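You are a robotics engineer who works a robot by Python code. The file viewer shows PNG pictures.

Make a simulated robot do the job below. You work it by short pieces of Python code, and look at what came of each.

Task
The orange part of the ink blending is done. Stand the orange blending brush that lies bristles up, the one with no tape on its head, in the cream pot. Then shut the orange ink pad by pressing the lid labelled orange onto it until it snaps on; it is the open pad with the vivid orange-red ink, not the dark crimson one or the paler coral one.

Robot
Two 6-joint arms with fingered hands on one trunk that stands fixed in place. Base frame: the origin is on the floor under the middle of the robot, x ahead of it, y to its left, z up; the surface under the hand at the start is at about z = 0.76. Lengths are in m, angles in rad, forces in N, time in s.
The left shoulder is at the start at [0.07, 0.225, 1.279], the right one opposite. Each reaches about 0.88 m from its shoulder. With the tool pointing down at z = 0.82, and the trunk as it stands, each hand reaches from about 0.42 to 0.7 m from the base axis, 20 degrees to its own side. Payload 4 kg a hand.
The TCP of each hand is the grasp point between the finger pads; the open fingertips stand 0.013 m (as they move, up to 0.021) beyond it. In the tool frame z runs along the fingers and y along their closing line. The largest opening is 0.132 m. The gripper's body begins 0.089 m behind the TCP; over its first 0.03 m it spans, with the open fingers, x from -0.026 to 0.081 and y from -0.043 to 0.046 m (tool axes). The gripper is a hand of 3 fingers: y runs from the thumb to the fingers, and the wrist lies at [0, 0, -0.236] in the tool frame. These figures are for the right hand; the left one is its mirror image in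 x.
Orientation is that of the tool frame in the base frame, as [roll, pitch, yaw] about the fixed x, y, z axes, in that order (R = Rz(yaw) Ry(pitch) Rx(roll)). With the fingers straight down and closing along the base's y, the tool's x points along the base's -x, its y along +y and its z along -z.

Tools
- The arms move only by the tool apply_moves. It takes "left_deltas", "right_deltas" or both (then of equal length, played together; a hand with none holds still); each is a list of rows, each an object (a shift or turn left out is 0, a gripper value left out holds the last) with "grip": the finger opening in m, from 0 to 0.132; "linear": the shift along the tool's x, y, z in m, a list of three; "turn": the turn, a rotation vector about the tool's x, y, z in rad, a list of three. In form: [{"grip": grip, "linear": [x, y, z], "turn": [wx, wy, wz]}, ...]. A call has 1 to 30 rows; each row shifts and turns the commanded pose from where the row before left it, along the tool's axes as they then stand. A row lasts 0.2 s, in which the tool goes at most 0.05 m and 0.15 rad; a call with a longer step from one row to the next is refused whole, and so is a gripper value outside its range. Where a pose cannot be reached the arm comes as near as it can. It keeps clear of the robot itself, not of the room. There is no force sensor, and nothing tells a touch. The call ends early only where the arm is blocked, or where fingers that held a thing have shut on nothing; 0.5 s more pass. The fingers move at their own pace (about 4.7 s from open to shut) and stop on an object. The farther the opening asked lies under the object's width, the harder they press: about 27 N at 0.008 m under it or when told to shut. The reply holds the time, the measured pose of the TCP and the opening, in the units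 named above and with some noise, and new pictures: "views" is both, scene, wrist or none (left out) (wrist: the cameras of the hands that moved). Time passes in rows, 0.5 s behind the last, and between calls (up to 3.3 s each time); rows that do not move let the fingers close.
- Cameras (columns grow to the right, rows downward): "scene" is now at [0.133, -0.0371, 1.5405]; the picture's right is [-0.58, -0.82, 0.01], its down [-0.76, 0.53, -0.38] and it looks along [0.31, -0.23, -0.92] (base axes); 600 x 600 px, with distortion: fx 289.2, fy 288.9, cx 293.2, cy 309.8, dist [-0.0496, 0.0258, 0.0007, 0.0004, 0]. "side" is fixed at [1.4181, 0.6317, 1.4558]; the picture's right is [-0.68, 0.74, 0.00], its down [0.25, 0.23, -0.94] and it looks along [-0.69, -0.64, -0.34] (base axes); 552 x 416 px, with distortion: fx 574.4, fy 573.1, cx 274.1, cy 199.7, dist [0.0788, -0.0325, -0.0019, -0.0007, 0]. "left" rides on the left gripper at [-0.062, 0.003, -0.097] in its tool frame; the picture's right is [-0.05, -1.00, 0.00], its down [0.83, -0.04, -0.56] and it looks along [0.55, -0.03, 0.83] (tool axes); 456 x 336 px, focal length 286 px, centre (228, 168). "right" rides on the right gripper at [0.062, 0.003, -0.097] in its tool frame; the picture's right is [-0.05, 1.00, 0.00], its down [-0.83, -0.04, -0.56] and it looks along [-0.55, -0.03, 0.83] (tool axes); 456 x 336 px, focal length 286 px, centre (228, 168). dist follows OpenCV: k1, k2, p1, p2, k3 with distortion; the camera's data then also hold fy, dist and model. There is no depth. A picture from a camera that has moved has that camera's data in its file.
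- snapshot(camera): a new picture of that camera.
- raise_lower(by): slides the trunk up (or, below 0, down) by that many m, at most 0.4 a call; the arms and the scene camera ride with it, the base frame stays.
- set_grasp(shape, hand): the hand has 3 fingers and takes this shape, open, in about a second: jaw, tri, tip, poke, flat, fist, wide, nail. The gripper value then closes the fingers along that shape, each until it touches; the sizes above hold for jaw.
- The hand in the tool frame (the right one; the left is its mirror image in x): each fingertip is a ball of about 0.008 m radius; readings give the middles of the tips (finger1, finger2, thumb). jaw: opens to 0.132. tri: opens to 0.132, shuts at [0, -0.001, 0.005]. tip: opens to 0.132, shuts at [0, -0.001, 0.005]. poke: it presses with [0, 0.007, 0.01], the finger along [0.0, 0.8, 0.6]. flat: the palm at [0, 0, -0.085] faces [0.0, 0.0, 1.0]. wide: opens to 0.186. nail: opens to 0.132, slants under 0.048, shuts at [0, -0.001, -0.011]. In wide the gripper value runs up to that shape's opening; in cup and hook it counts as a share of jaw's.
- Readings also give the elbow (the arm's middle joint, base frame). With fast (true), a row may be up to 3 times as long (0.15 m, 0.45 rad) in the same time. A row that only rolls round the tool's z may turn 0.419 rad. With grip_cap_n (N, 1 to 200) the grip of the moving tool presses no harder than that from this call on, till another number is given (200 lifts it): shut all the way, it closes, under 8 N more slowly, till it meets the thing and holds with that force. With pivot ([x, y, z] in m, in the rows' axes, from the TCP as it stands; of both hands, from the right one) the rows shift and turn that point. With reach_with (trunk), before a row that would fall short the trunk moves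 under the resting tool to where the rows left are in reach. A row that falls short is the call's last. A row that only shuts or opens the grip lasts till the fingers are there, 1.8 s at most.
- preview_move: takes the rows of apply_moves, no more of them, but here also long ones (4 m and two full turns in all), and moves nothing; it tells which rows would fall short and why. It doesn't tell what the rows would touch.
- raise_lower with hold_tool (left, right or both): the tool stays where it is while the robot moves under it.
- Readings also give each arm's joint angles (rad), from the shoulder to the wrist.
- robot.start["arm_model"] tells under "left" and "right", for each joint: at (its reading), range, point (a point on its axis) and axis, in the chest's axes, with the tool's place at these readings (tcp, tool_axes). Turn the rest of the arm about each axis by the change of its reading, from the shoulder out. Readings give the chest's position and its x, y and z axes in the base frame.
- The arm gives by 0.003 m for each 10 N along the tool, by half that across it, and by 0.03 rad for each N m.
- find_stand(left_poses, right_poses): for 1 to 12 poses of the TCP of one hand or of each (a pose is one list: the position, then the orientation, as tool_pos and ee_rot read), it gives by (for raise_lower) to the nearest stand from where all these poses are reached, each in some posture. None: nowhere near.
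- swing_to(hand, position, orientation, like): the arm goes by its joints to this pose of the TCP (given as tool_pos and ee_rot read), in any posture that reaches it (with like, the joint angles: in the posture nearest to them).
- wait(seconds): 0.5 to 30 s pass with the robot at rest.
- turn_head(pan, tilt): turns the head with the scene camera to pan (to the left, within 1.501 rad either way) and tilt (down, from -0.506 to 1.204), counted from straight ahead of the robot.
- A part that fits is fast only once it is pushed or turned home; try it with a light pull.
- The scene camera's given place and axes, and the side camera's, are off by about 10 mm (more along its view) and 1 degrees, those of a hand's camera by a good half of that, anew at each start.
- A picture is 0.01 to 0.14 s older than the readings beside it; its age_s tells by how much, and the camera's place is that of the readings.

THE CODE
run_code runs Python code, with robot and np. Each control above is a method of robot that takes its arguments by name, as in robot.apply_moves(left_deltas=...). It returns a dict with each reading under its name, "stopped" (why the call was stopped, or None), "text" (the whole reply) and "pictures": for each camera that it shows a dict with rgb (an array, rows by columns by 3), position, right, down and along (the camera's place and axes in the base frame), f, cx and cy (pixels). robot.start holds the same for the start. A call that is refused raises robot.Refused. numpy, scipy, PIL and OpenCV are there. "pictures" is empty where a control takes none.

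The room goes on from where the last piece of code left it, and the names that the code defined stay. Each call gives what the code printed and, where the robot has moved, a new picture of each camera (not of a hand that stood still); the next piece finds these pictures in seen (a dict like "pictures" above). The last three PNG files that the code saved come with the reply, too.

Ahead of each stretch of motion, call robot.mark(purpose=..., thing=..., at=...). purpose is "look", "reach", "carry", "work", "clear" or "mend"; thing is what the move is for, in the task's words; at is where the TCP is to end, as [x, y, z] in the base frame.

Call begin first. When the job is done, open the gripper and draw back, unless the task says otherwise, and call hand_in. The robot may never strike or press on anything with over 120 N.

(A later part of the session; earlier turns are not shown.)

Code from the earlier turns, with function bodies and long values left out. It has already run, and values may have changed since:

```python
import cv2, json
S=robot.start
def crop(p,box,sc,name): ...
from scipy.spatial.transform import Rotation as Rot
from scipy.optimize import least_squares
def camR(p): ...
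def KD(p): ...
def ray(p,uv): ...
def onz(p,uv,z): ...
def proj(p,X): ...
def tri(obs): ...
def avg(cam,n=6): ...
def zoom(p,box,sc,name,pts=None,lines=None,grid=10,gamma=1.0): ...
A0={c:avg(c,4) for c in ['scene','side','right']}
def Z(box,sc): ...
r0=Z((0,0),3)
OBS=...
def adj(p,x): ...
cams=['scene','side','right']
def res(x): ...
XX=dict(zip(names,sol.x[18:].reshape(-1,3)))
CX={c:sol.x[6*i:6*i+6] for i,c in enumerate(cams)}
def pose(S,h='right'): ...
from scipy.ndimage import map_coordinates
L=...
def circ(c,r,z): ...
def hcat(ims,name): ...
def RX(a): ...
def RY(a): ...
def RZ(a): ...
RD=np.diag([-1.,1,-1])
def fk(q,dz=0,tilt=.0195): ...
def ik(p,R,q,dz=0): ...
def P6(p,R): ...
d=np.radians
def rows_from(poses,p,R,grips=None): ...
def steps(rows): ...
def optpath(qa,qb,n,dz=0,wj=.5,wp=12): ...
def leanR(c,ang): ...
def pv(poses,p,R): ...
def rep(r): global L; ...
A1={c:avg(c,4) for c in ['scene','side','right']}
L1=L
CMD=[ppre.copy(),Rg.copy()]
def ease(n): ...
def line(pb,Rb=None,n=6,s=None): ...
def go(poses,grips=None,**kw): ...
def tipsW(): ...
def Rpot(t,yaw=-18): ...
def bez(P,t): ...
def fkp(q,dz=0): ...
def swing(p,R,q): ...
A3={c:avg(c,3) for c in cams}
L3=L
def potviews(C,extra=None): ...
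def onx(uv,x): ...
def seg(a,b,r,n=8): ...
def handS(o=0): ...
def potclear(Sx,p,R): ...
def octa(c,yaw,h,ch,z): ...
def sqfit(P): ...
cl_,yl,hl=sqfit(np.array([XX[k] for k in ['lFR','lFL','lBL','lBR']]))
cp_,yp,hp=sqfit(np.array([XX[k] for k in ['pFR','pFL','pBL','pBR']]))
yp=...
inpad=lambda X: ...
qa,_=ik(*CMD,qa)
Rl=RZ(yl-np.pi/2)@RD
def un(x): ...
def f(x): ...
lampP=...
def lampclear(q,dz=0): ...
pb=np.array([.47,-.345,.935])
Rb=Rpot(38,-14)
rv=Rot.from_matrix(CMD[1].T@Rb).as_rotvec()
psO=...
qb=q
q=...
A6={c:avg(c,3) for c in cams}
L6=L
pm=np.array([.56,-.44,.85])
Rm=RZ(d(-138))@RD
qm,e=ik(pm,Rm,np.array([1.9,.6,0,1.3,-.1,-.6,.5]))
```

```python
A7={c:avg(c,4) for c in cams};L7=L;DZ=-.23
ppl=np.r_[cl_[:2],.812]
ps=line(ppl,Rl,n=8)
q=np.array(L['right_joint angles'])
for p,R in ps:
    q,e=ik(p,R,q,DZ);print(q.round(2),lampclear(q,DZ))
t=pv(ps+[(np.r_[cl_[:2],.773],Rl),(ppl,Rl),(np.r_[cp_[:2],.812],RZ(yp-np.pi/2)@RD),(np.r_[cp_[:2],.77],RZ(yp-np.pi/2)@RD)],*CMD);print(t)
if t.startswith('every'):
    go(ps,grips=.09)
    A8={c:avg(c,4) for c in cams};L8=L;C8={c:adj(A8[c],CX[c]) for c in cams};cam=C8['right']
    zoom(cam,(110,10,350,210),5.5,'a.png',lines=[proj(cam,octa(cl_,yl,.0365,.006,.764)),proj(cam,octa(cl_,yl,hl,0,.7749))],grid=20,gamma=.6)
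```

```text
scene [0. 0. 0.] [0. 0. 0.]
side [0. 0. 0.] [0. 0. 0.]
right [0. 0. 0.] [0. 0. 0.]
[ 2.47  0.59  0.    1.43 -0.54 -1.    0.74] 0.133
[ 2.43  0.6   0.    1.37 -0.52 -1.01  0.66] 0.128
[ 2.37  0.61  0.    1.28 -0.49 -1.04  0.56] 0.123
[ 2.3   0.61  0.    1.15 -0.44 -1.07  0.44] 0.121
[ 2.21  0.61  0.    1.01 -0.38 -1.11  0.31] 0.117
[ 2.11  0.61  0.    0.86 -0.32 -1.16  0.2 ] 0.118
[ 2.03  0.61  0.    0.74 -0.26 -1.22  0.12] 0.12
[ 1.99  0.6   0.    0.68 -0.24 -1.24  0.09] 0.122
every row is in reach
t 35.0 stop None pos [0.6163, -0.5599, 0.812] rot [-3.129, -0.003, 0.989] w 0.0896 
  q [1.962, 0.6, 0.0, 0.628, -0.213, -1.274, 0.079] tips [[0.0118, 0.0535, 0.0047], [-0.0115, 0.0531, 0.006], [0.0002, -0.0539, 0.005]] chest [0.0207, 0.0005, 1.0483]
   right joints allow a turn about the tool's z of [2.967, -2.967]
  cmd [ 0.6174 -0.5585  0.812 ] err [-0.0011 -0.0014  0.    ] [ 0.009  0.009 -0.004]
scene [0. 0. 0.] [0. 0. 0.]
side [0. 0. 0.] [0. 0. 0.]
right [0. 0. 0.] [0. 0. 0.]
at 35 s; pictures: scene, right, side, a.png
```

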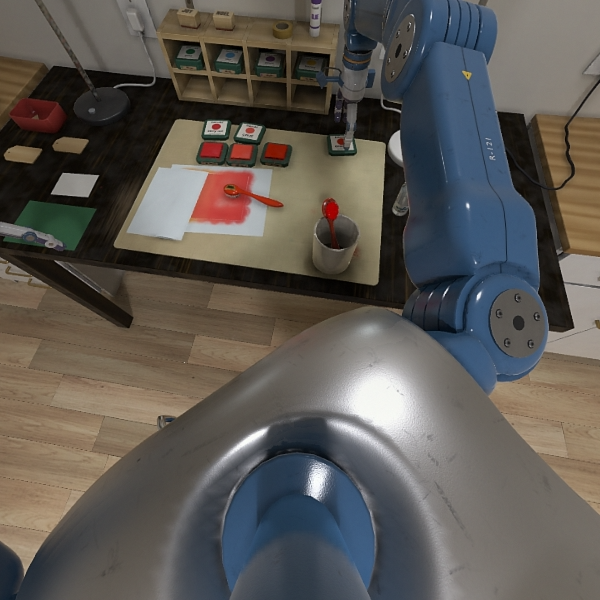

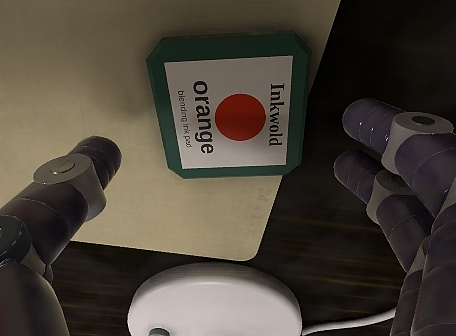

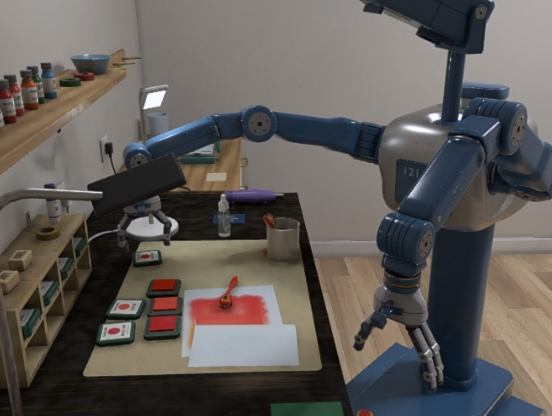

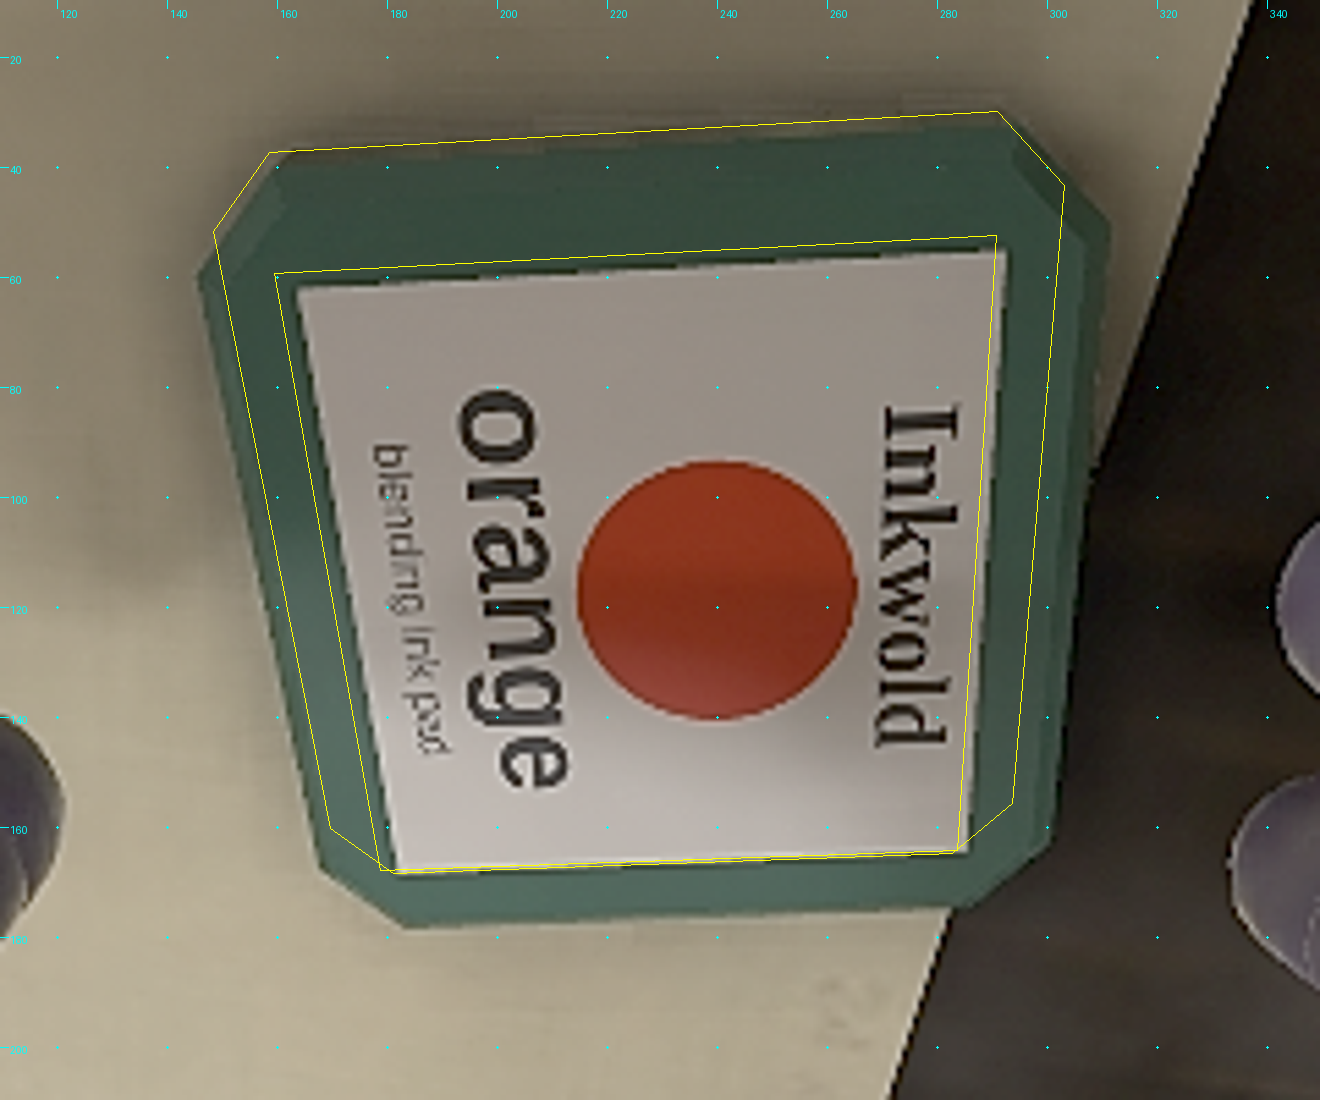

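```python
def edgepts(img,a,b,half=3,n=20,lo=.12,hi=.88,sign=0):
    a=np.array(a,float);b=np.array(b,float);t=(b-a)/np.linalg.norm(b-a);nn=np.array([-t[1],t[0]]);out=[]
    s=np.arange(-half,half+.01,.1)
    for k in np.linspace(lo,hi,n):
        c=a+(b-a)*k
        v=np.mean([map_coordinates(img,[c[1]+s*nn[1]+j*t[1],c[0]+s*nn[0]+j*t[0]],order=3,mode='nearest') for j in [-1,0,1]],0)
        g=np.gradient(v);g=abs(g) if sign==0 else g*sign
        i=np.argmax(g);m=(abs(s-s[i])<1.2)&(g>.4*g[i]);out.append(c+nn*(s[m]*g[m]).sum()/g[m].sum())
    return np.array(out)
def fitline(P):
    vx,vy,x,y=cv2.fitLine(P.astype(np.float32),cv2.DIST_HUBER,.3,.001,.001).ravel();return np.cross([x,y,1],[x+vx*50,y+vy*50,1])
def quad(img,c,half=3):
    ls=[fitline(edgepts(img,c[i],c[(i+1)%4],half,n=12)) for i in range(4)]
    o=np.array([np.cross(ls[i-1],ls[i]) for i in range(4)]);return o[:,:2]/o[:,2:]
gray=lambda p:p['rgb'].astype(float).mean(2)
rg=lambda p:p['rgb'][...,0].astype(float)-p['rgb'][...,1]
z8=Z((110,10),5.5)
LN=['lFL','lBL','lBR','lFR'];PN=['pFL','pBL','pBR','pFR']
lab8=quad(gray(A8['right']),[z8(297,289),z8(1006,250),z8(967,853),z8(393,875)])
V={'r0':('right',A0['right']),'s0':('scene',A0['scene']),'d0':('side',A0['side']),'r3':('right',A3['right']),'r6':('right',A6['right']),'r8':('right',A8['right']),'s7':('scene',A7['scene']),'r7':('right',A7['right'])}
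O={k:{ {'right':'r0','scene':'s0','side':'d0'}[c]:uv for c,uv in o.items()} for k,o in OBS.items() if k not in['tip','tip2','bris','spray']}
for vn in ['r0','s0','d0','s7']:
    c,p=V[vn];pc=adj(p,CX[c])
    for NN,im in [(LN,gray(p)),(PN,rg(p))]:
        if vn=='s0' and NN is LN: continue
        pr=proj(pc,[XX[k] for k in NN]);qd=quad(im,pr,1.8);print(vn,NN[0],(qd-pr).round(1).tolist())
        if NN is LN:
            for k,uv in zip(NN,qd):O[k][vn]=uv
for k,uv in zip(LN,lab8):O[k]['r8']=uv
O['paper']['r6']=r0(584,11);O['paper2']['r3']=r0(318,477);O['paper2']['r6']=r0(318,577)
C7={c:adj(A7[c],CX[c]) for c in cams}
zoom(C7['scene'],(190,110,370,245),7,'a.png',pts=proj(C7['scene'],[XX[k] for k in O]))
zoom(C7['right'],(296,50,456,336),4,'b.png',pts=proj(C7['right'],[XX[k] for k in LN+['btn']]),gamma=.6)
zoom(A6['right'],(340,0,440,30),12,'c.png',gamma=.6)
```

```text
r0 lFL [[-0.1, 0.1], [-0.6, 0.3], [0.3, 0.5], [-0.3, 0.4]]
r0 pFL [[0.5, 0.2], [0.1, -0.0], [-0.4, -0.8], [0.8, -0.6]]
s0 pFL [[-0.9, 0.6], [0.0, 0.6], [0.2, 0.5], [0.3, 1.0]]
d0 lFL [[0.0, 0.1], [-0.2, 0.2], [-0.1, 0.5], [0.1, -0.0]]
d0 pFL [[0.4, 0.6], [-0.2, 0.7], [0.5, 0.2], [0.7, 0.4]]
s7 lFL [[0.4, 0.7], [0.2, 1.1], [-0.2, -0.1], [0.1, 0.7]]
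s7 pFL [[-0.6, 0.8], [0.2, 1.0], [0.5, 1.1], [0.3, 1.4]]
at 35 s; pictures: a.png, b.png, c.png
```

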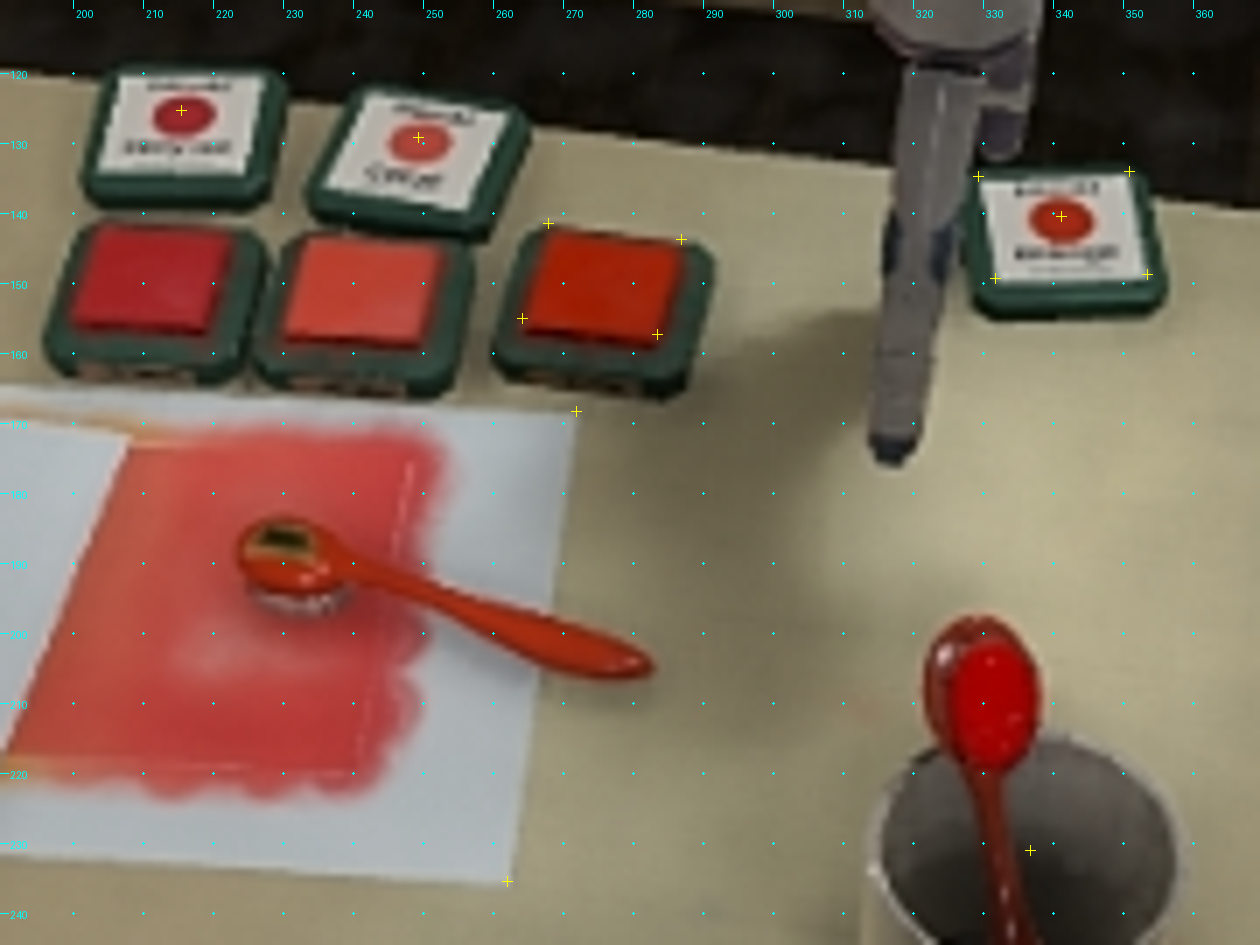

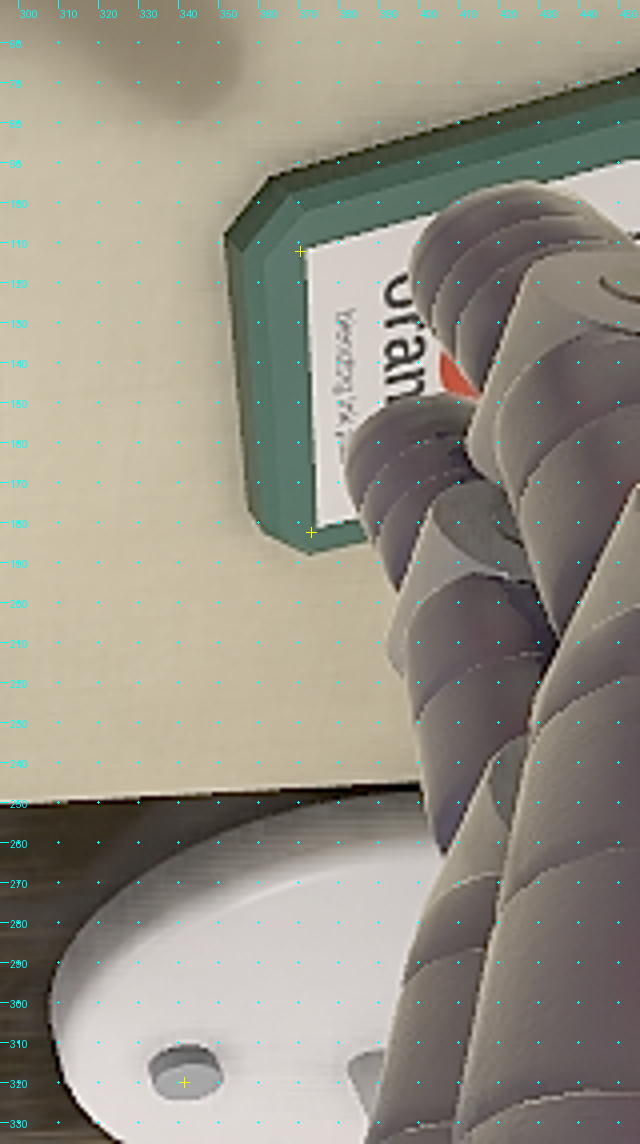

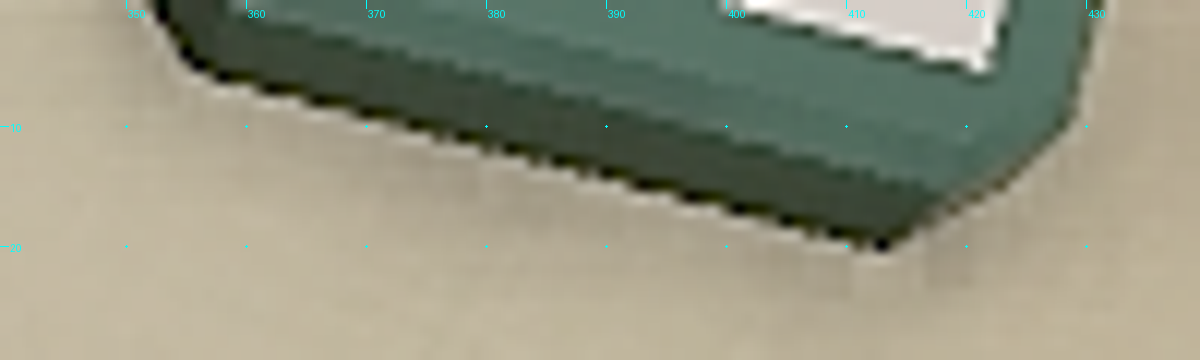

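```python
z7=Z((190,110),7);zr7=Z((296,50),4);zr6=Z((340,0),12)
for k,uv in {'berry':(184,116),'coral':(420,143),'odot':(1061,221),'paper':(577,417),'paper2':(510,885),'pBL':(551,228),'pBR':(684,241),'pFR':(660,335),'pFL':(523,322)}.items():O[k]['s7']=z7(*uv)
O['lFL']['r7']=zr7(307,248);O['lFR']['r7']=zr7(316,526);O['btn']['r7']=zr7(188,1083);O['lFR']['r6']=zr6(989,71);O['odot']['r8']=z8(717,594)
# lid body points: bottom corner of the front side at its right end, the side's top there, etc.
O['bFRb']={'r6':zr6(884,252),'r0':Z((130,180),12)(395,107)}
O['bFLb']={'r6':zr6(197,70),'r0':Z((130,180),12)(848,317),'r7':zr7(223,236)}
O['bLFb']={'r7':zr7(269,175),'r8':z8(289,153)}
O['bFLt']={'r7':zr7(236,252),'r8':z8(197,275)}
names=list(O);vn=list(V)
X0=np.array([tri([(adj(V[v][1],CX[V[v][0]]),uv) for v,uv in O[k].items()])[0] for k in names])
nomT={'position':np.array([.062,.003,-.0975]),'f':286.1,'cx':228.,'cy':168.}
Ts=[];Rs=[]
for Ls,As in [(S,A0),(L1,A1),(L3,A3),(L6,A6),(L7,A7),(L8,A8)]:
    p,R=pose(Ls);Ts.append(R.T@(As['right']['position']-p));Rs.append(R.T@camR(As['right']))
nomT['position']=np.mean(Ts,0);print(np.array(Ts));nomT['right'],nomT['down'],nomT['along']=Rot.from_matrix(Rs).mean().as_matrix().T
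tipobs=np.array([r0(1122,357),r0(1081,506),r0(281,472)])
def unpack(x):
    cx={c:x[6*i:6*i+6] for i,c in enumerate(cams)};pe=x[18:18+6*len(vn)].reshape(-1,6)
    C={v:adj(V[v][1],cx[V[v][0]]+pe[i]) for i,v in enumerate(vn)}
    return cx,pe,C,dict(zip(names,x[18+6*len(vn):].reshape(-1,3)))
def res(x):
    cx,pe,C,X=unpack(x);r=[]
    for v in vn:
        ks=[k for k in names if v in O[k]];r+=list(((proj(C[v],[X[k] for k in ks])-np.array([O[k][v] for k in ks]))/.4).ravel())
    for c,s in zip(cams,[1,1,.55]): r+=list(cx[c][:3]/(np.array([.006,.006,.01])*s))+list(cx[c][3:]/(.011*s))
    r+=list((pe/np.array([.0007]*3+[.0015]*3)).ravel())
    for grp,sg in [([k for k in names if k.startswith('paper')]+['bFRb','bFLb','bLFb'],.0004),(['berry','coral','odot']+LN,.0003),(PN,.0003)]:
        zs=np.array([X[k][2] for k in grp]);r+=list((zs-zs.mean())/sg)
    r+=list(((proj(adj(nomT,cx['right']),L6['right_fingertips'])-tipobs)/1.5).ravel())
    return np.array(r)
sol=least_squares(res,np.r_[np.concatenate([CX[c] for c in cams]),np.zeros(6*len(vn)),X0.ravel()],loss='soft_l1',x_scale=.001,max_nfev=40)
CX2,pe,CV,X2=unpack(sol.x);print(sol.cost,len(sol.fun)-len(sol.x),CX2)
for k in names:print(k,X2[k])
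cl_,yl,hl=sqfit(np.array([X2[k] for k in LN]));cp_,yp,hp=sqfit(np.array([X2[k] for k in PN]))
if yp>0: yp-=np.pi/2
print(cl_,np.degrees(yl),hl,cp_,np.degrees(yp),hp)
for k in LN+['bFRb','bFLb','bLFb','bFLt']:print(k,(X2[k]-cl_)@RZ(yl))
print(proj(adj(nomT,CX2['right']),L6['right_fingertips'])-tipobs)
# height of the upright side from view r6
dd=ray(CV['r6'],zr6(600,96))[0];nn=RZ(yl)[:,0];tt=((X2['bFRb']+X2['bFLb'])/2-CV['r6']['position'])@nn/(dd@nn);print('side top',CV['r6']['position']+dd*tt)
```

```text
[[ 0.0608  0.0038 -0.0973]
 [ 0.0633  0.0024 -0.098 ]
 [ 0.0627  0.0038 -0.0965]
 [ 0.0644  0.0038 -0.0974]
 [ 0.0636  0.0051 -0.0983]
 [ 0.0624  0.0041 -0.0971]]
25.331316414181796 123 {'scene': array([ 0.0001,  0.0083, -0.0089, -0.0024, -0.0001,  0.0167]), 'side': array([ 0.0003, -0.0008, -0.0014, -0.0059,  0.004 ,  0.0014]), 'right': array([-0.001 ,  0.0033,  0.001 ,  0.0024,  0.    ,  0.0009])}
berry [ 0.8755 -0.3171  0.7761]
coral [ 0.8052 -0.3846  0.7761]
odot [ 0.6215 -0.5618  0.7761]
pBL [ 0.7251 -0.3935  0.7835]
pBR [ 0.689  -0.4297  0.7834]
pFR [ 0.6525 -0.3928  0.7834]
pFL [ 0.6887 -0.3571  0.7834]
paper [ 0.6548 -0.3566  0.7655]
lFR [ 0.5773 -0.5679  0.7761]
lFL [ 0.609  -0.5195  0.7762]
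lBL [ 0.6576 -0.551   0.7761]
lBR [ 0.626  -0.5996  0.7762]
paper2 [ 0.4913 -0.2173  0.7655]
paper3 [ 0.5919 -0.0602  0.7657]
paper4 [0.6925 0.0361 0.7654]
paper5 [ 0.8406 -0.1194  0.7655]
pot [ 0.3519 -0.3079  0.8597]
btn [ 0.4516 -0.6814  0.7889]
bFRb [ 0.5695 -0.5639  0.7654]
bFLb [ 0.6017 -0.5141  0.7656]
bLFb [ 0.6128 -0.5113  0.7656]
bFLt [ 0.6015 -0.5138  0.7721]
[ 0.6175 -0.5595  0.7762] -33.08697028471186 0.028996655797428154 [ 0.6888 -0.3933  0.7834] -45.15255719296774 0.02565622732735366
lFL [-0.0289  0.0289  0.0001]
lBL [ 0.029  0.029 -0.   ]
lBR [ 0.029  -0.0289  0.    ]
lFR [-0.0291 -0.029  -0.0001]
bFRb [-0.0378 -0.0299 -0.0107]
bFLb [-0.038   0.0295 -0.0106]
bLFb [-0.0302  0.0378 -0.0106]
bFLt [-0.0383  0.0296 -0.004 ]
[[-0.765   0.0534]
 [ 0.3389  0.5456]
 [-1.1518 -0.5697]]
side top [ 0.5854 -0.5393  0.7744]
at 35 s; pictures: none, as the robot has not moved
```

```python
camT=adj(nomT,CX2['right']);print(camT['position'],pe[vn.index('r8')])
LAB=np.array([[1,-1,0],[1,1,0],[-1,1,0],[-1,-1,0]])*.029
def pnp(uv,Mo=LAB,x0=(0,0,.02)):
    s=least_squares(lambda x:(proj(camT,Rot.from_rotvec(x[3:]).apply(Mo)+x[:3])-uv).ravel(),np.r_[x0,0,0,0.],x_scale=[.001]*3+[.01]*3)
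    return s.x,np.abs(s.fun).max()
x,e=pnp(lab8);print(x,e)
p8,R8=pose(L8);lidW=p8+R8@x[:3];Rlw=R8@Rot.from_rotvec(x[3:]).as_matrix();print(lidW,Rot.from_matrix(Rlw@Rl.T).as_rotvec())
tgt=lidW+[0,0,.0005]
pcmd=tgt+(CMD[0]-p8);Rcmd=Rl@RX(-.012)@RZ(-.003)
print(pcmd)
robot.mark(purpose='reach',thing='lid labelled orange',at=[float(v) for v in tgt])
go(line(pcmd,Rcmd,s=[.15,.45,.72,.9,.97,1]))
def look(n=3,box=(60,0,420,270),sbox=None,lines=None):
    global A
    A={c:avg(c,n) for c in ['right','side']}
    zoom(A['right'],box,1400/(box[2]-box[0]),'a.png',pts=proj(camT,L['right_fingertips']),grid=20,gamma=.6,lines=lines)
    if sbox: zoom(A['side'],sbox,12,'b.png',pts=proj(adj(A['side'],CX2['side']),tipsW()),gamma=.7)
def labelpose(img,x0,half=6):
    x0=np.array(x0,float)
    c=proj(camT,Rot.from_rotvec(x0[3:]).apply(LAB)+x0[:3]);im=img['rgb'][...,0].astype(float)
    for h in [half,2.5]:
        ls=[fitline(edgepts(im,c[i],c[(i+1)%4],h,n=12,sign=1)) for i in range(4)]
        o=np.array([np.cross(ls[i-1],ls[i]) for i in range(4)]);c=o[:,:2]/o[:,2:]
    x,e=pnp(c);print('label in tool',x,round(e,2));return x,c
look(sbox=(105,215,185,280));xl9,_=labelpose(A['right'],[0,0,0.001,0,0,0]);A9=A;L9=L
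```

```text
[ 0.0596  0.0027 -0.0984] [ 0.0002 -0.0002 -0.0007  0.      0.      0.0002]
[ 0.0006  0.0008  0.0359 -0.0169  0.0007 -0.0057] 0.1490284495673606
[ 0.617  -0.5595  0.7761] [ 0.0007 -0.0056  0.0022]
[ 0.618  -0.5581  0.7766]
t 36.6 stop None pos [0.6169, -0.5597, 0.7761] rot [-3.138, 0.0, 0.999] w 0.0896 
  q [1.901, 0.597, 0.0, 0.641, -0.187, -1.201, 0.068] tips [[0.0118, 0.0535, 0.0047], [-0.0115, 0.0531, 0.006], [-0.0004, -0.0551, 0.0053]] chest [0.0205, 0.0006, 1.0483]
   right joints allow a turn about the tool's z of [2.967, -2.967]
  cmd [ 0.618  -0.5581  0.7766] err [-0.0011 -0.0016 -0.0005] [0.008 0.013 0.003]
right [0. 0. 0.] [0. 0. 0.]
side [0. 0. 0.] [0. 0. 0.]
label in tool [-0.0004  0.      0.0009 -0.0056  0.0029  0.003 ] 0.13
at 37 s; pictures: scene, right, side, a.png, b.png
```

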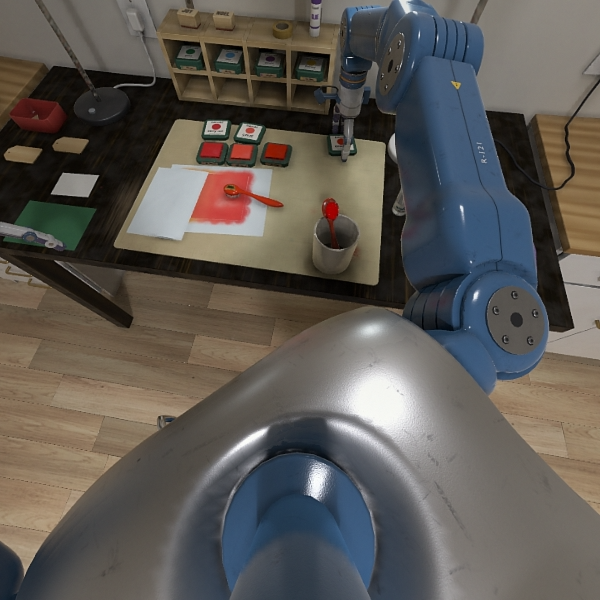

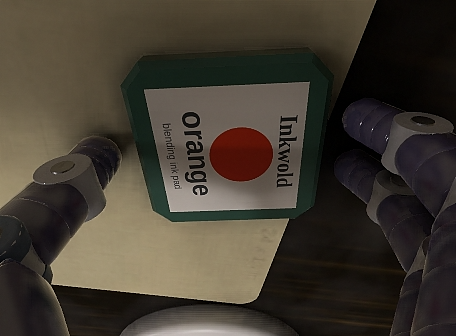

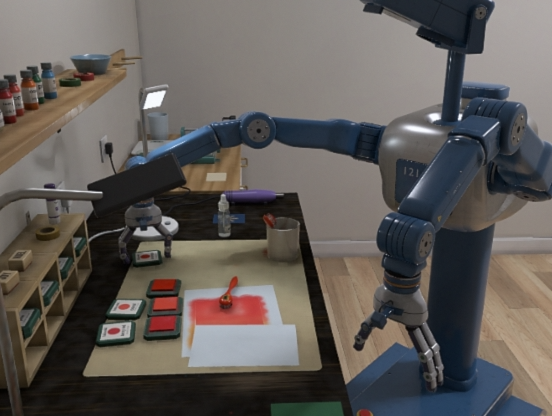

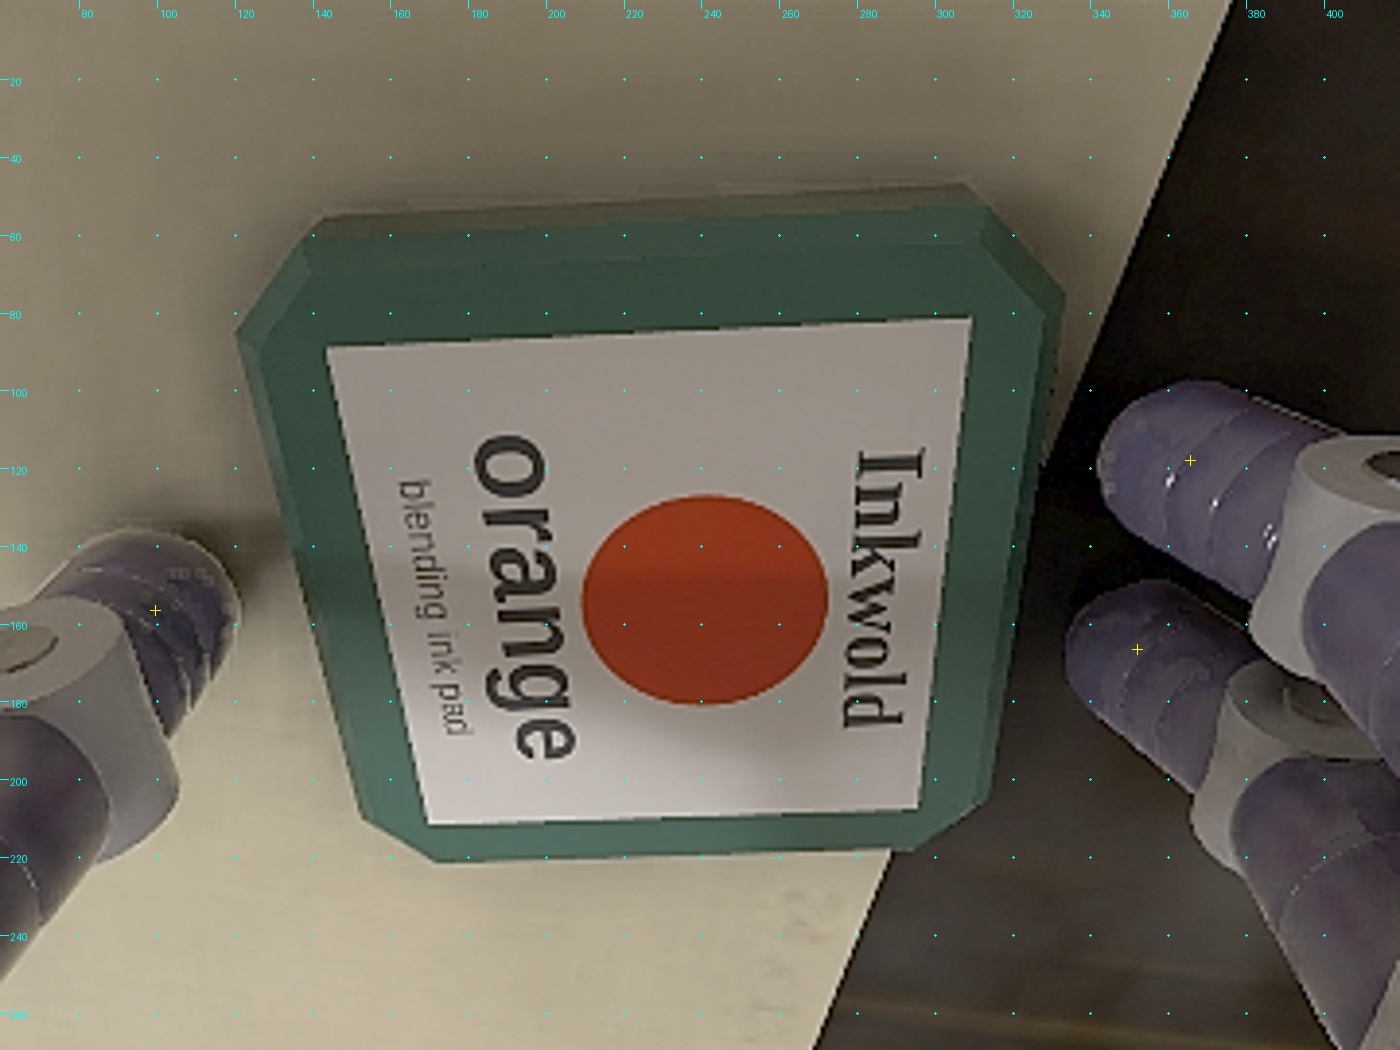

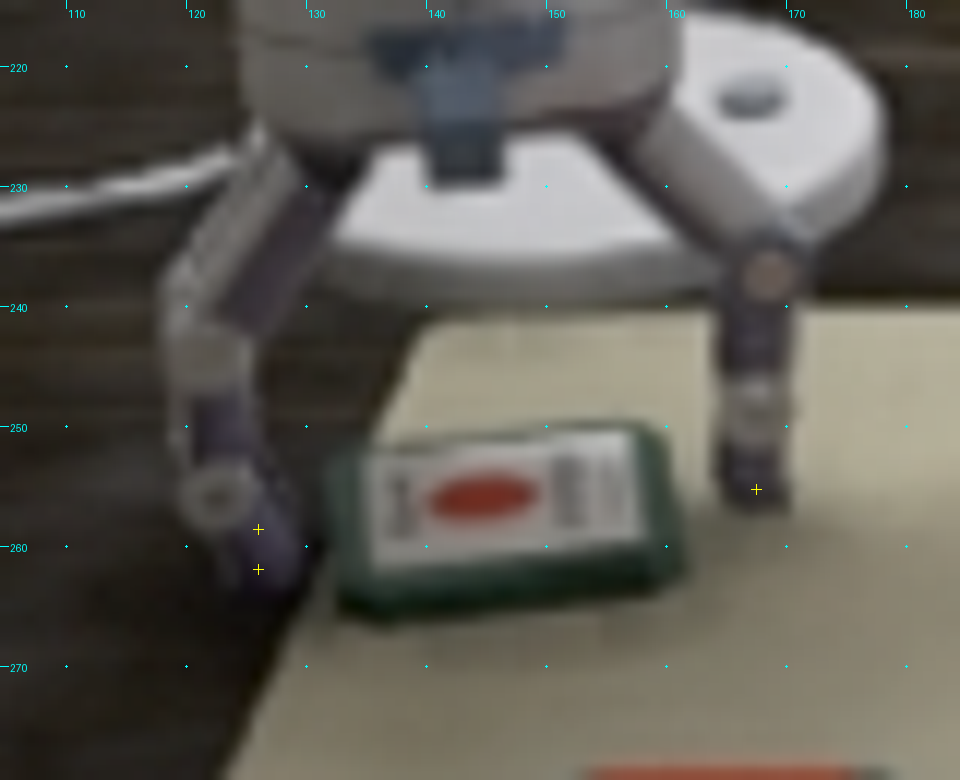

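```python
go(line(CMD[0]+[0,0,-.001],s=[1,1,1]),grips=[.08,.06,.06],grip_cap_n=12)
look(sbox=(105,215,185,280));xl10,_=labelpose(A['right'],xl9);A10=A;L10=L
```

```text
t 38.0 stop None pos [0.6184, -0.5587, 0.7766] rot [-3.135, 0.001, 0.996] w 0.071 
  q [1.892, 0.593, 0.0, 0.625, -0.18, -1.21, 0.066] tips [[0.0118, 0.0429, 0.0047], [-0.0128, 0.0445, 0.0048], [-0.0005, -0.0459, 0.0045]] chest [0.0202, 0.0009, 1.0483]
   right joints allow a turn about the tool's z of [2.967, -2.967]
  cmd [ 0.618  -0.5581  0.7756] err [ 0.0004 -0.0006  0.001 ] [0.009 0.016 0.   ]
right [0. 0. 0.] [0. 0. 0.]
side [0. 0. 0.] [0. 0. 0.]
label in tool [-0.0013 -0.0008  0.0004 -0.0116  0.0049 -0.0074] 0.15
at 38 s; pictures: scene, right, side, a.png, b.png
```

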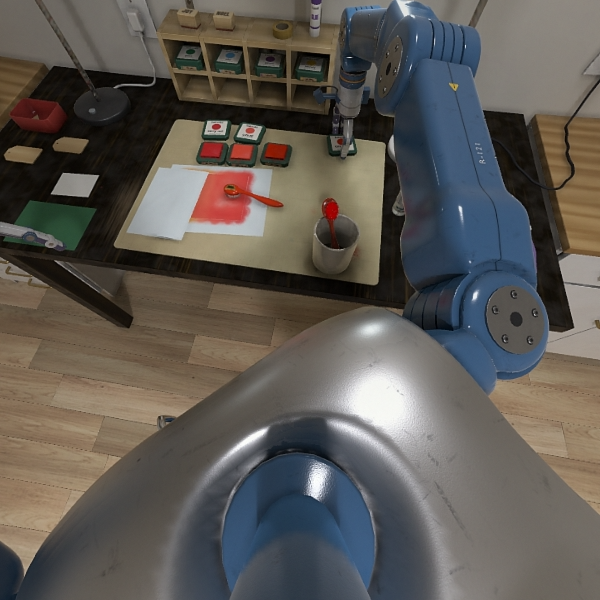

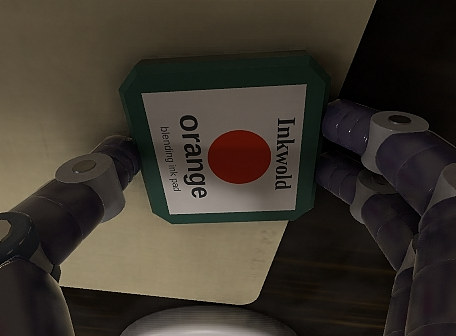

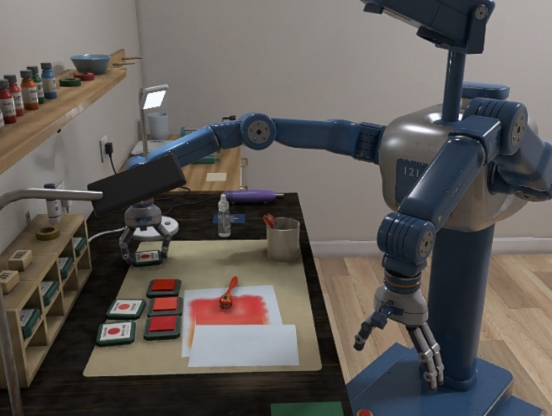

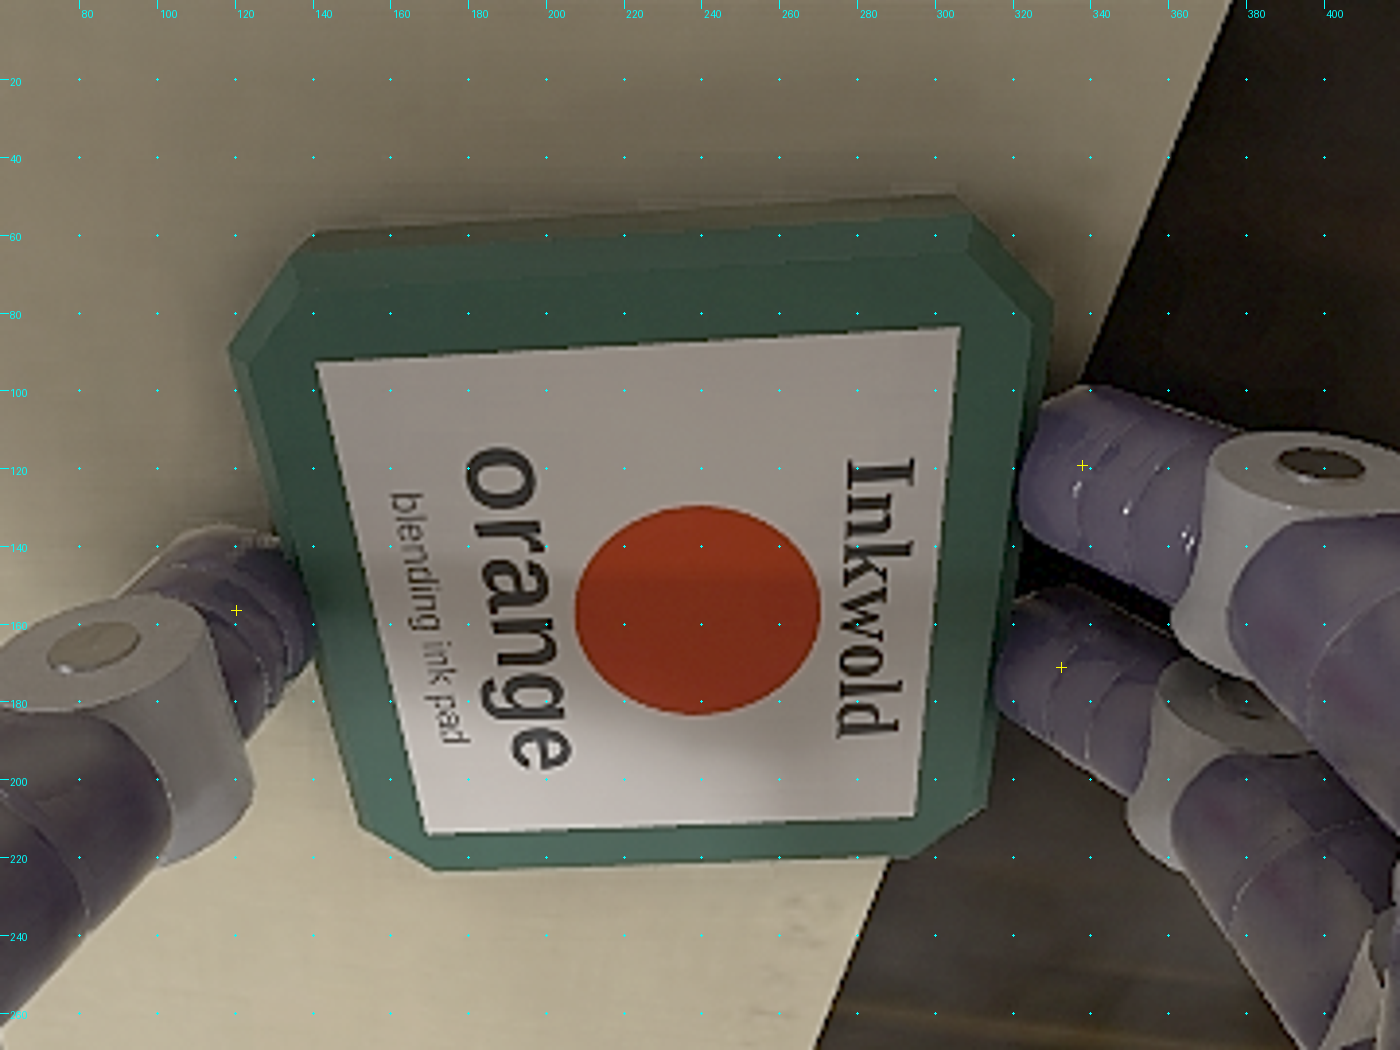

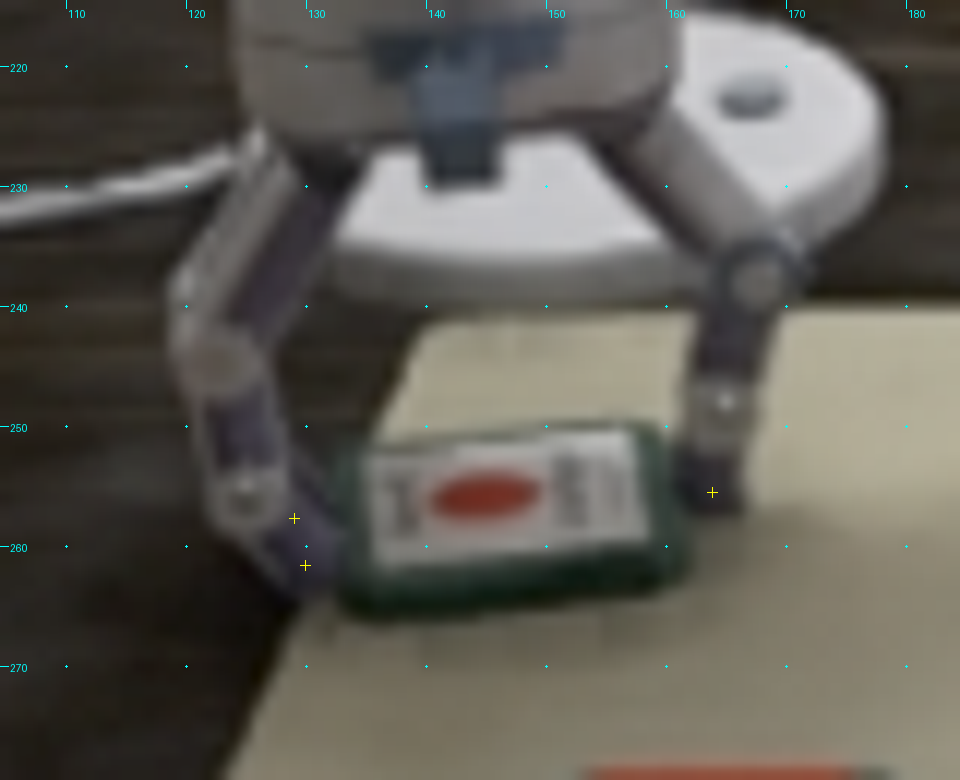

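```python
robot.mark(purpose='carry',thing='lid labelled orange onto the orange ink pad',at=[float(cp_[0]),float(cp_[1]),.787])
go(line(CMD[0]+[0,0,.012],s=[.35,1]),views='wrist')
xl11,_=labelpose(L['pictures']['right'],xl10)
if abs(xl11[2]-xl10[2])<.0015 and np.abs(xl11[3:5]).max()<.06:
    Rp=RZ(yp-yl)@CMD[1]
    pw=np.r_[cp_[:2],.808]-Rp[:,0]*.019+[.001,.001,0]
    rv=Rot.from_matrix(CMD[1].T@Rp).as_rotvec()
    ps=[(bez([CMD[0],CMD[0]+[.005,.02,.025],pw-Rp[:,0]*.06+[0,0,.006],pw],s),CMD[1]@Rot.from_rotvec(rv*s).as_matrix()) for s in ease(9)]
    t=pv(ps,*CMD);print(t)
    if t.startswith('every'): go(ps)
look(sbox=(125,240,205,310));xl12,_=labelpose(A['right'],xl11);A12=A;L12=L
```

```text
t 38.9 stop None pos [0.6181, -0.5598, 0.787] rot [-3.137, 0.001, 0.996] w 0.0704 
  q [1.923, 0.597, 0.0, 0.644, -0.199, -1.215, 0.073] tips [[0.0118, 0.0429, 0.0047], [-0.0128, 0.0445, 0.0048], [-0.0005, -0.0459, 0.0045]] chest [0.0205, 0.0006, 1.0483]
   right joints allow a turn about the tool's z of [2.967, -2.967]
  cmd [ 0.618  -0.5581  0.7876] err [ 0.0001 -0.0017 -0.0006] [0.008 0.014 0.   ]
label in tool [-0.0013 -0.0006  0.0003 -0.0117 -0.0006 -0.0091] 0.06
every row is in reach
t 39.8 stop stopped in row 4 (right hand): the held thing left the tool; the commanded pose is now the measured one pos [0.6253, -0.5235, 0.8029] rot [3.131, 0.004, 0.93] w 0.0586 
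  q [2.044, 0.557, 0.0, 0.819, -0.264, -1.148, 0.239] tips [[0.0112, 0.0366, 0.0047], [-0.0115, 0.0371, 0.0067], [0.0006, -0.0386, 0.0046]] chest [0.0203, 0.0001, 1.0487]
   right joints allow a turn about the tool's z of [2.793, -3.142]
   stopped in row 4 (right hand) the held thing left the tool; the commanded pose is now the measured one
  cmd [ 0.6764 -0.4057  0.808 ] err [-0.0511 -0.1178 -0.0051] [-0.002  0.004  0.145]
right [0. 0. 0.] [0. 0. 0.]
side [0. 0. 0.] [0. 0. 0.]
code27:9: RuntimeWarning: invalid value encountered in divide
  i=np.argmax(g);m=(abs(s-s[i])<1.2)&(g>.4*g[i]);out.append(c+nn*(s[m]*g[m]).sum()/g[m].sum())
code29:24: RuntimeWarning: invalid value encountered in divide
  o=np.array([np.cross(ls[i-1],ls[i]) for i in range(4)]);c=o[:,:2]/o[:,2:]
Traceback (most recent call last):
  File "code31", line 12, in <module>
    look(sbox=(125,240,205,310));xl12,_=labelpose(A['right'],xl11);A12=A;L12=L
                                        ~~~~~~~~~^^^^^^^^^^^^^^^^^
  File "code29", line 25, in labelpose
    x,e=pnp(c);print('label in tool',x,round(e,2));return x,c
        ~~~^^^
  File "code29", line 5, in pnp
    s=least_squares(lambda x:(proj(camT,Rot.from_rotvec(x[3:]).apply(Mo)+x[:3])-uv).ravel(),np.r_[x0,0,0,0.],x_scale=[.001]*3+[.01]*3)
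ValueError: Residuals are not finite in the initial point.
at 40 s; pictures: scene, right, side, a.png, b.png
```

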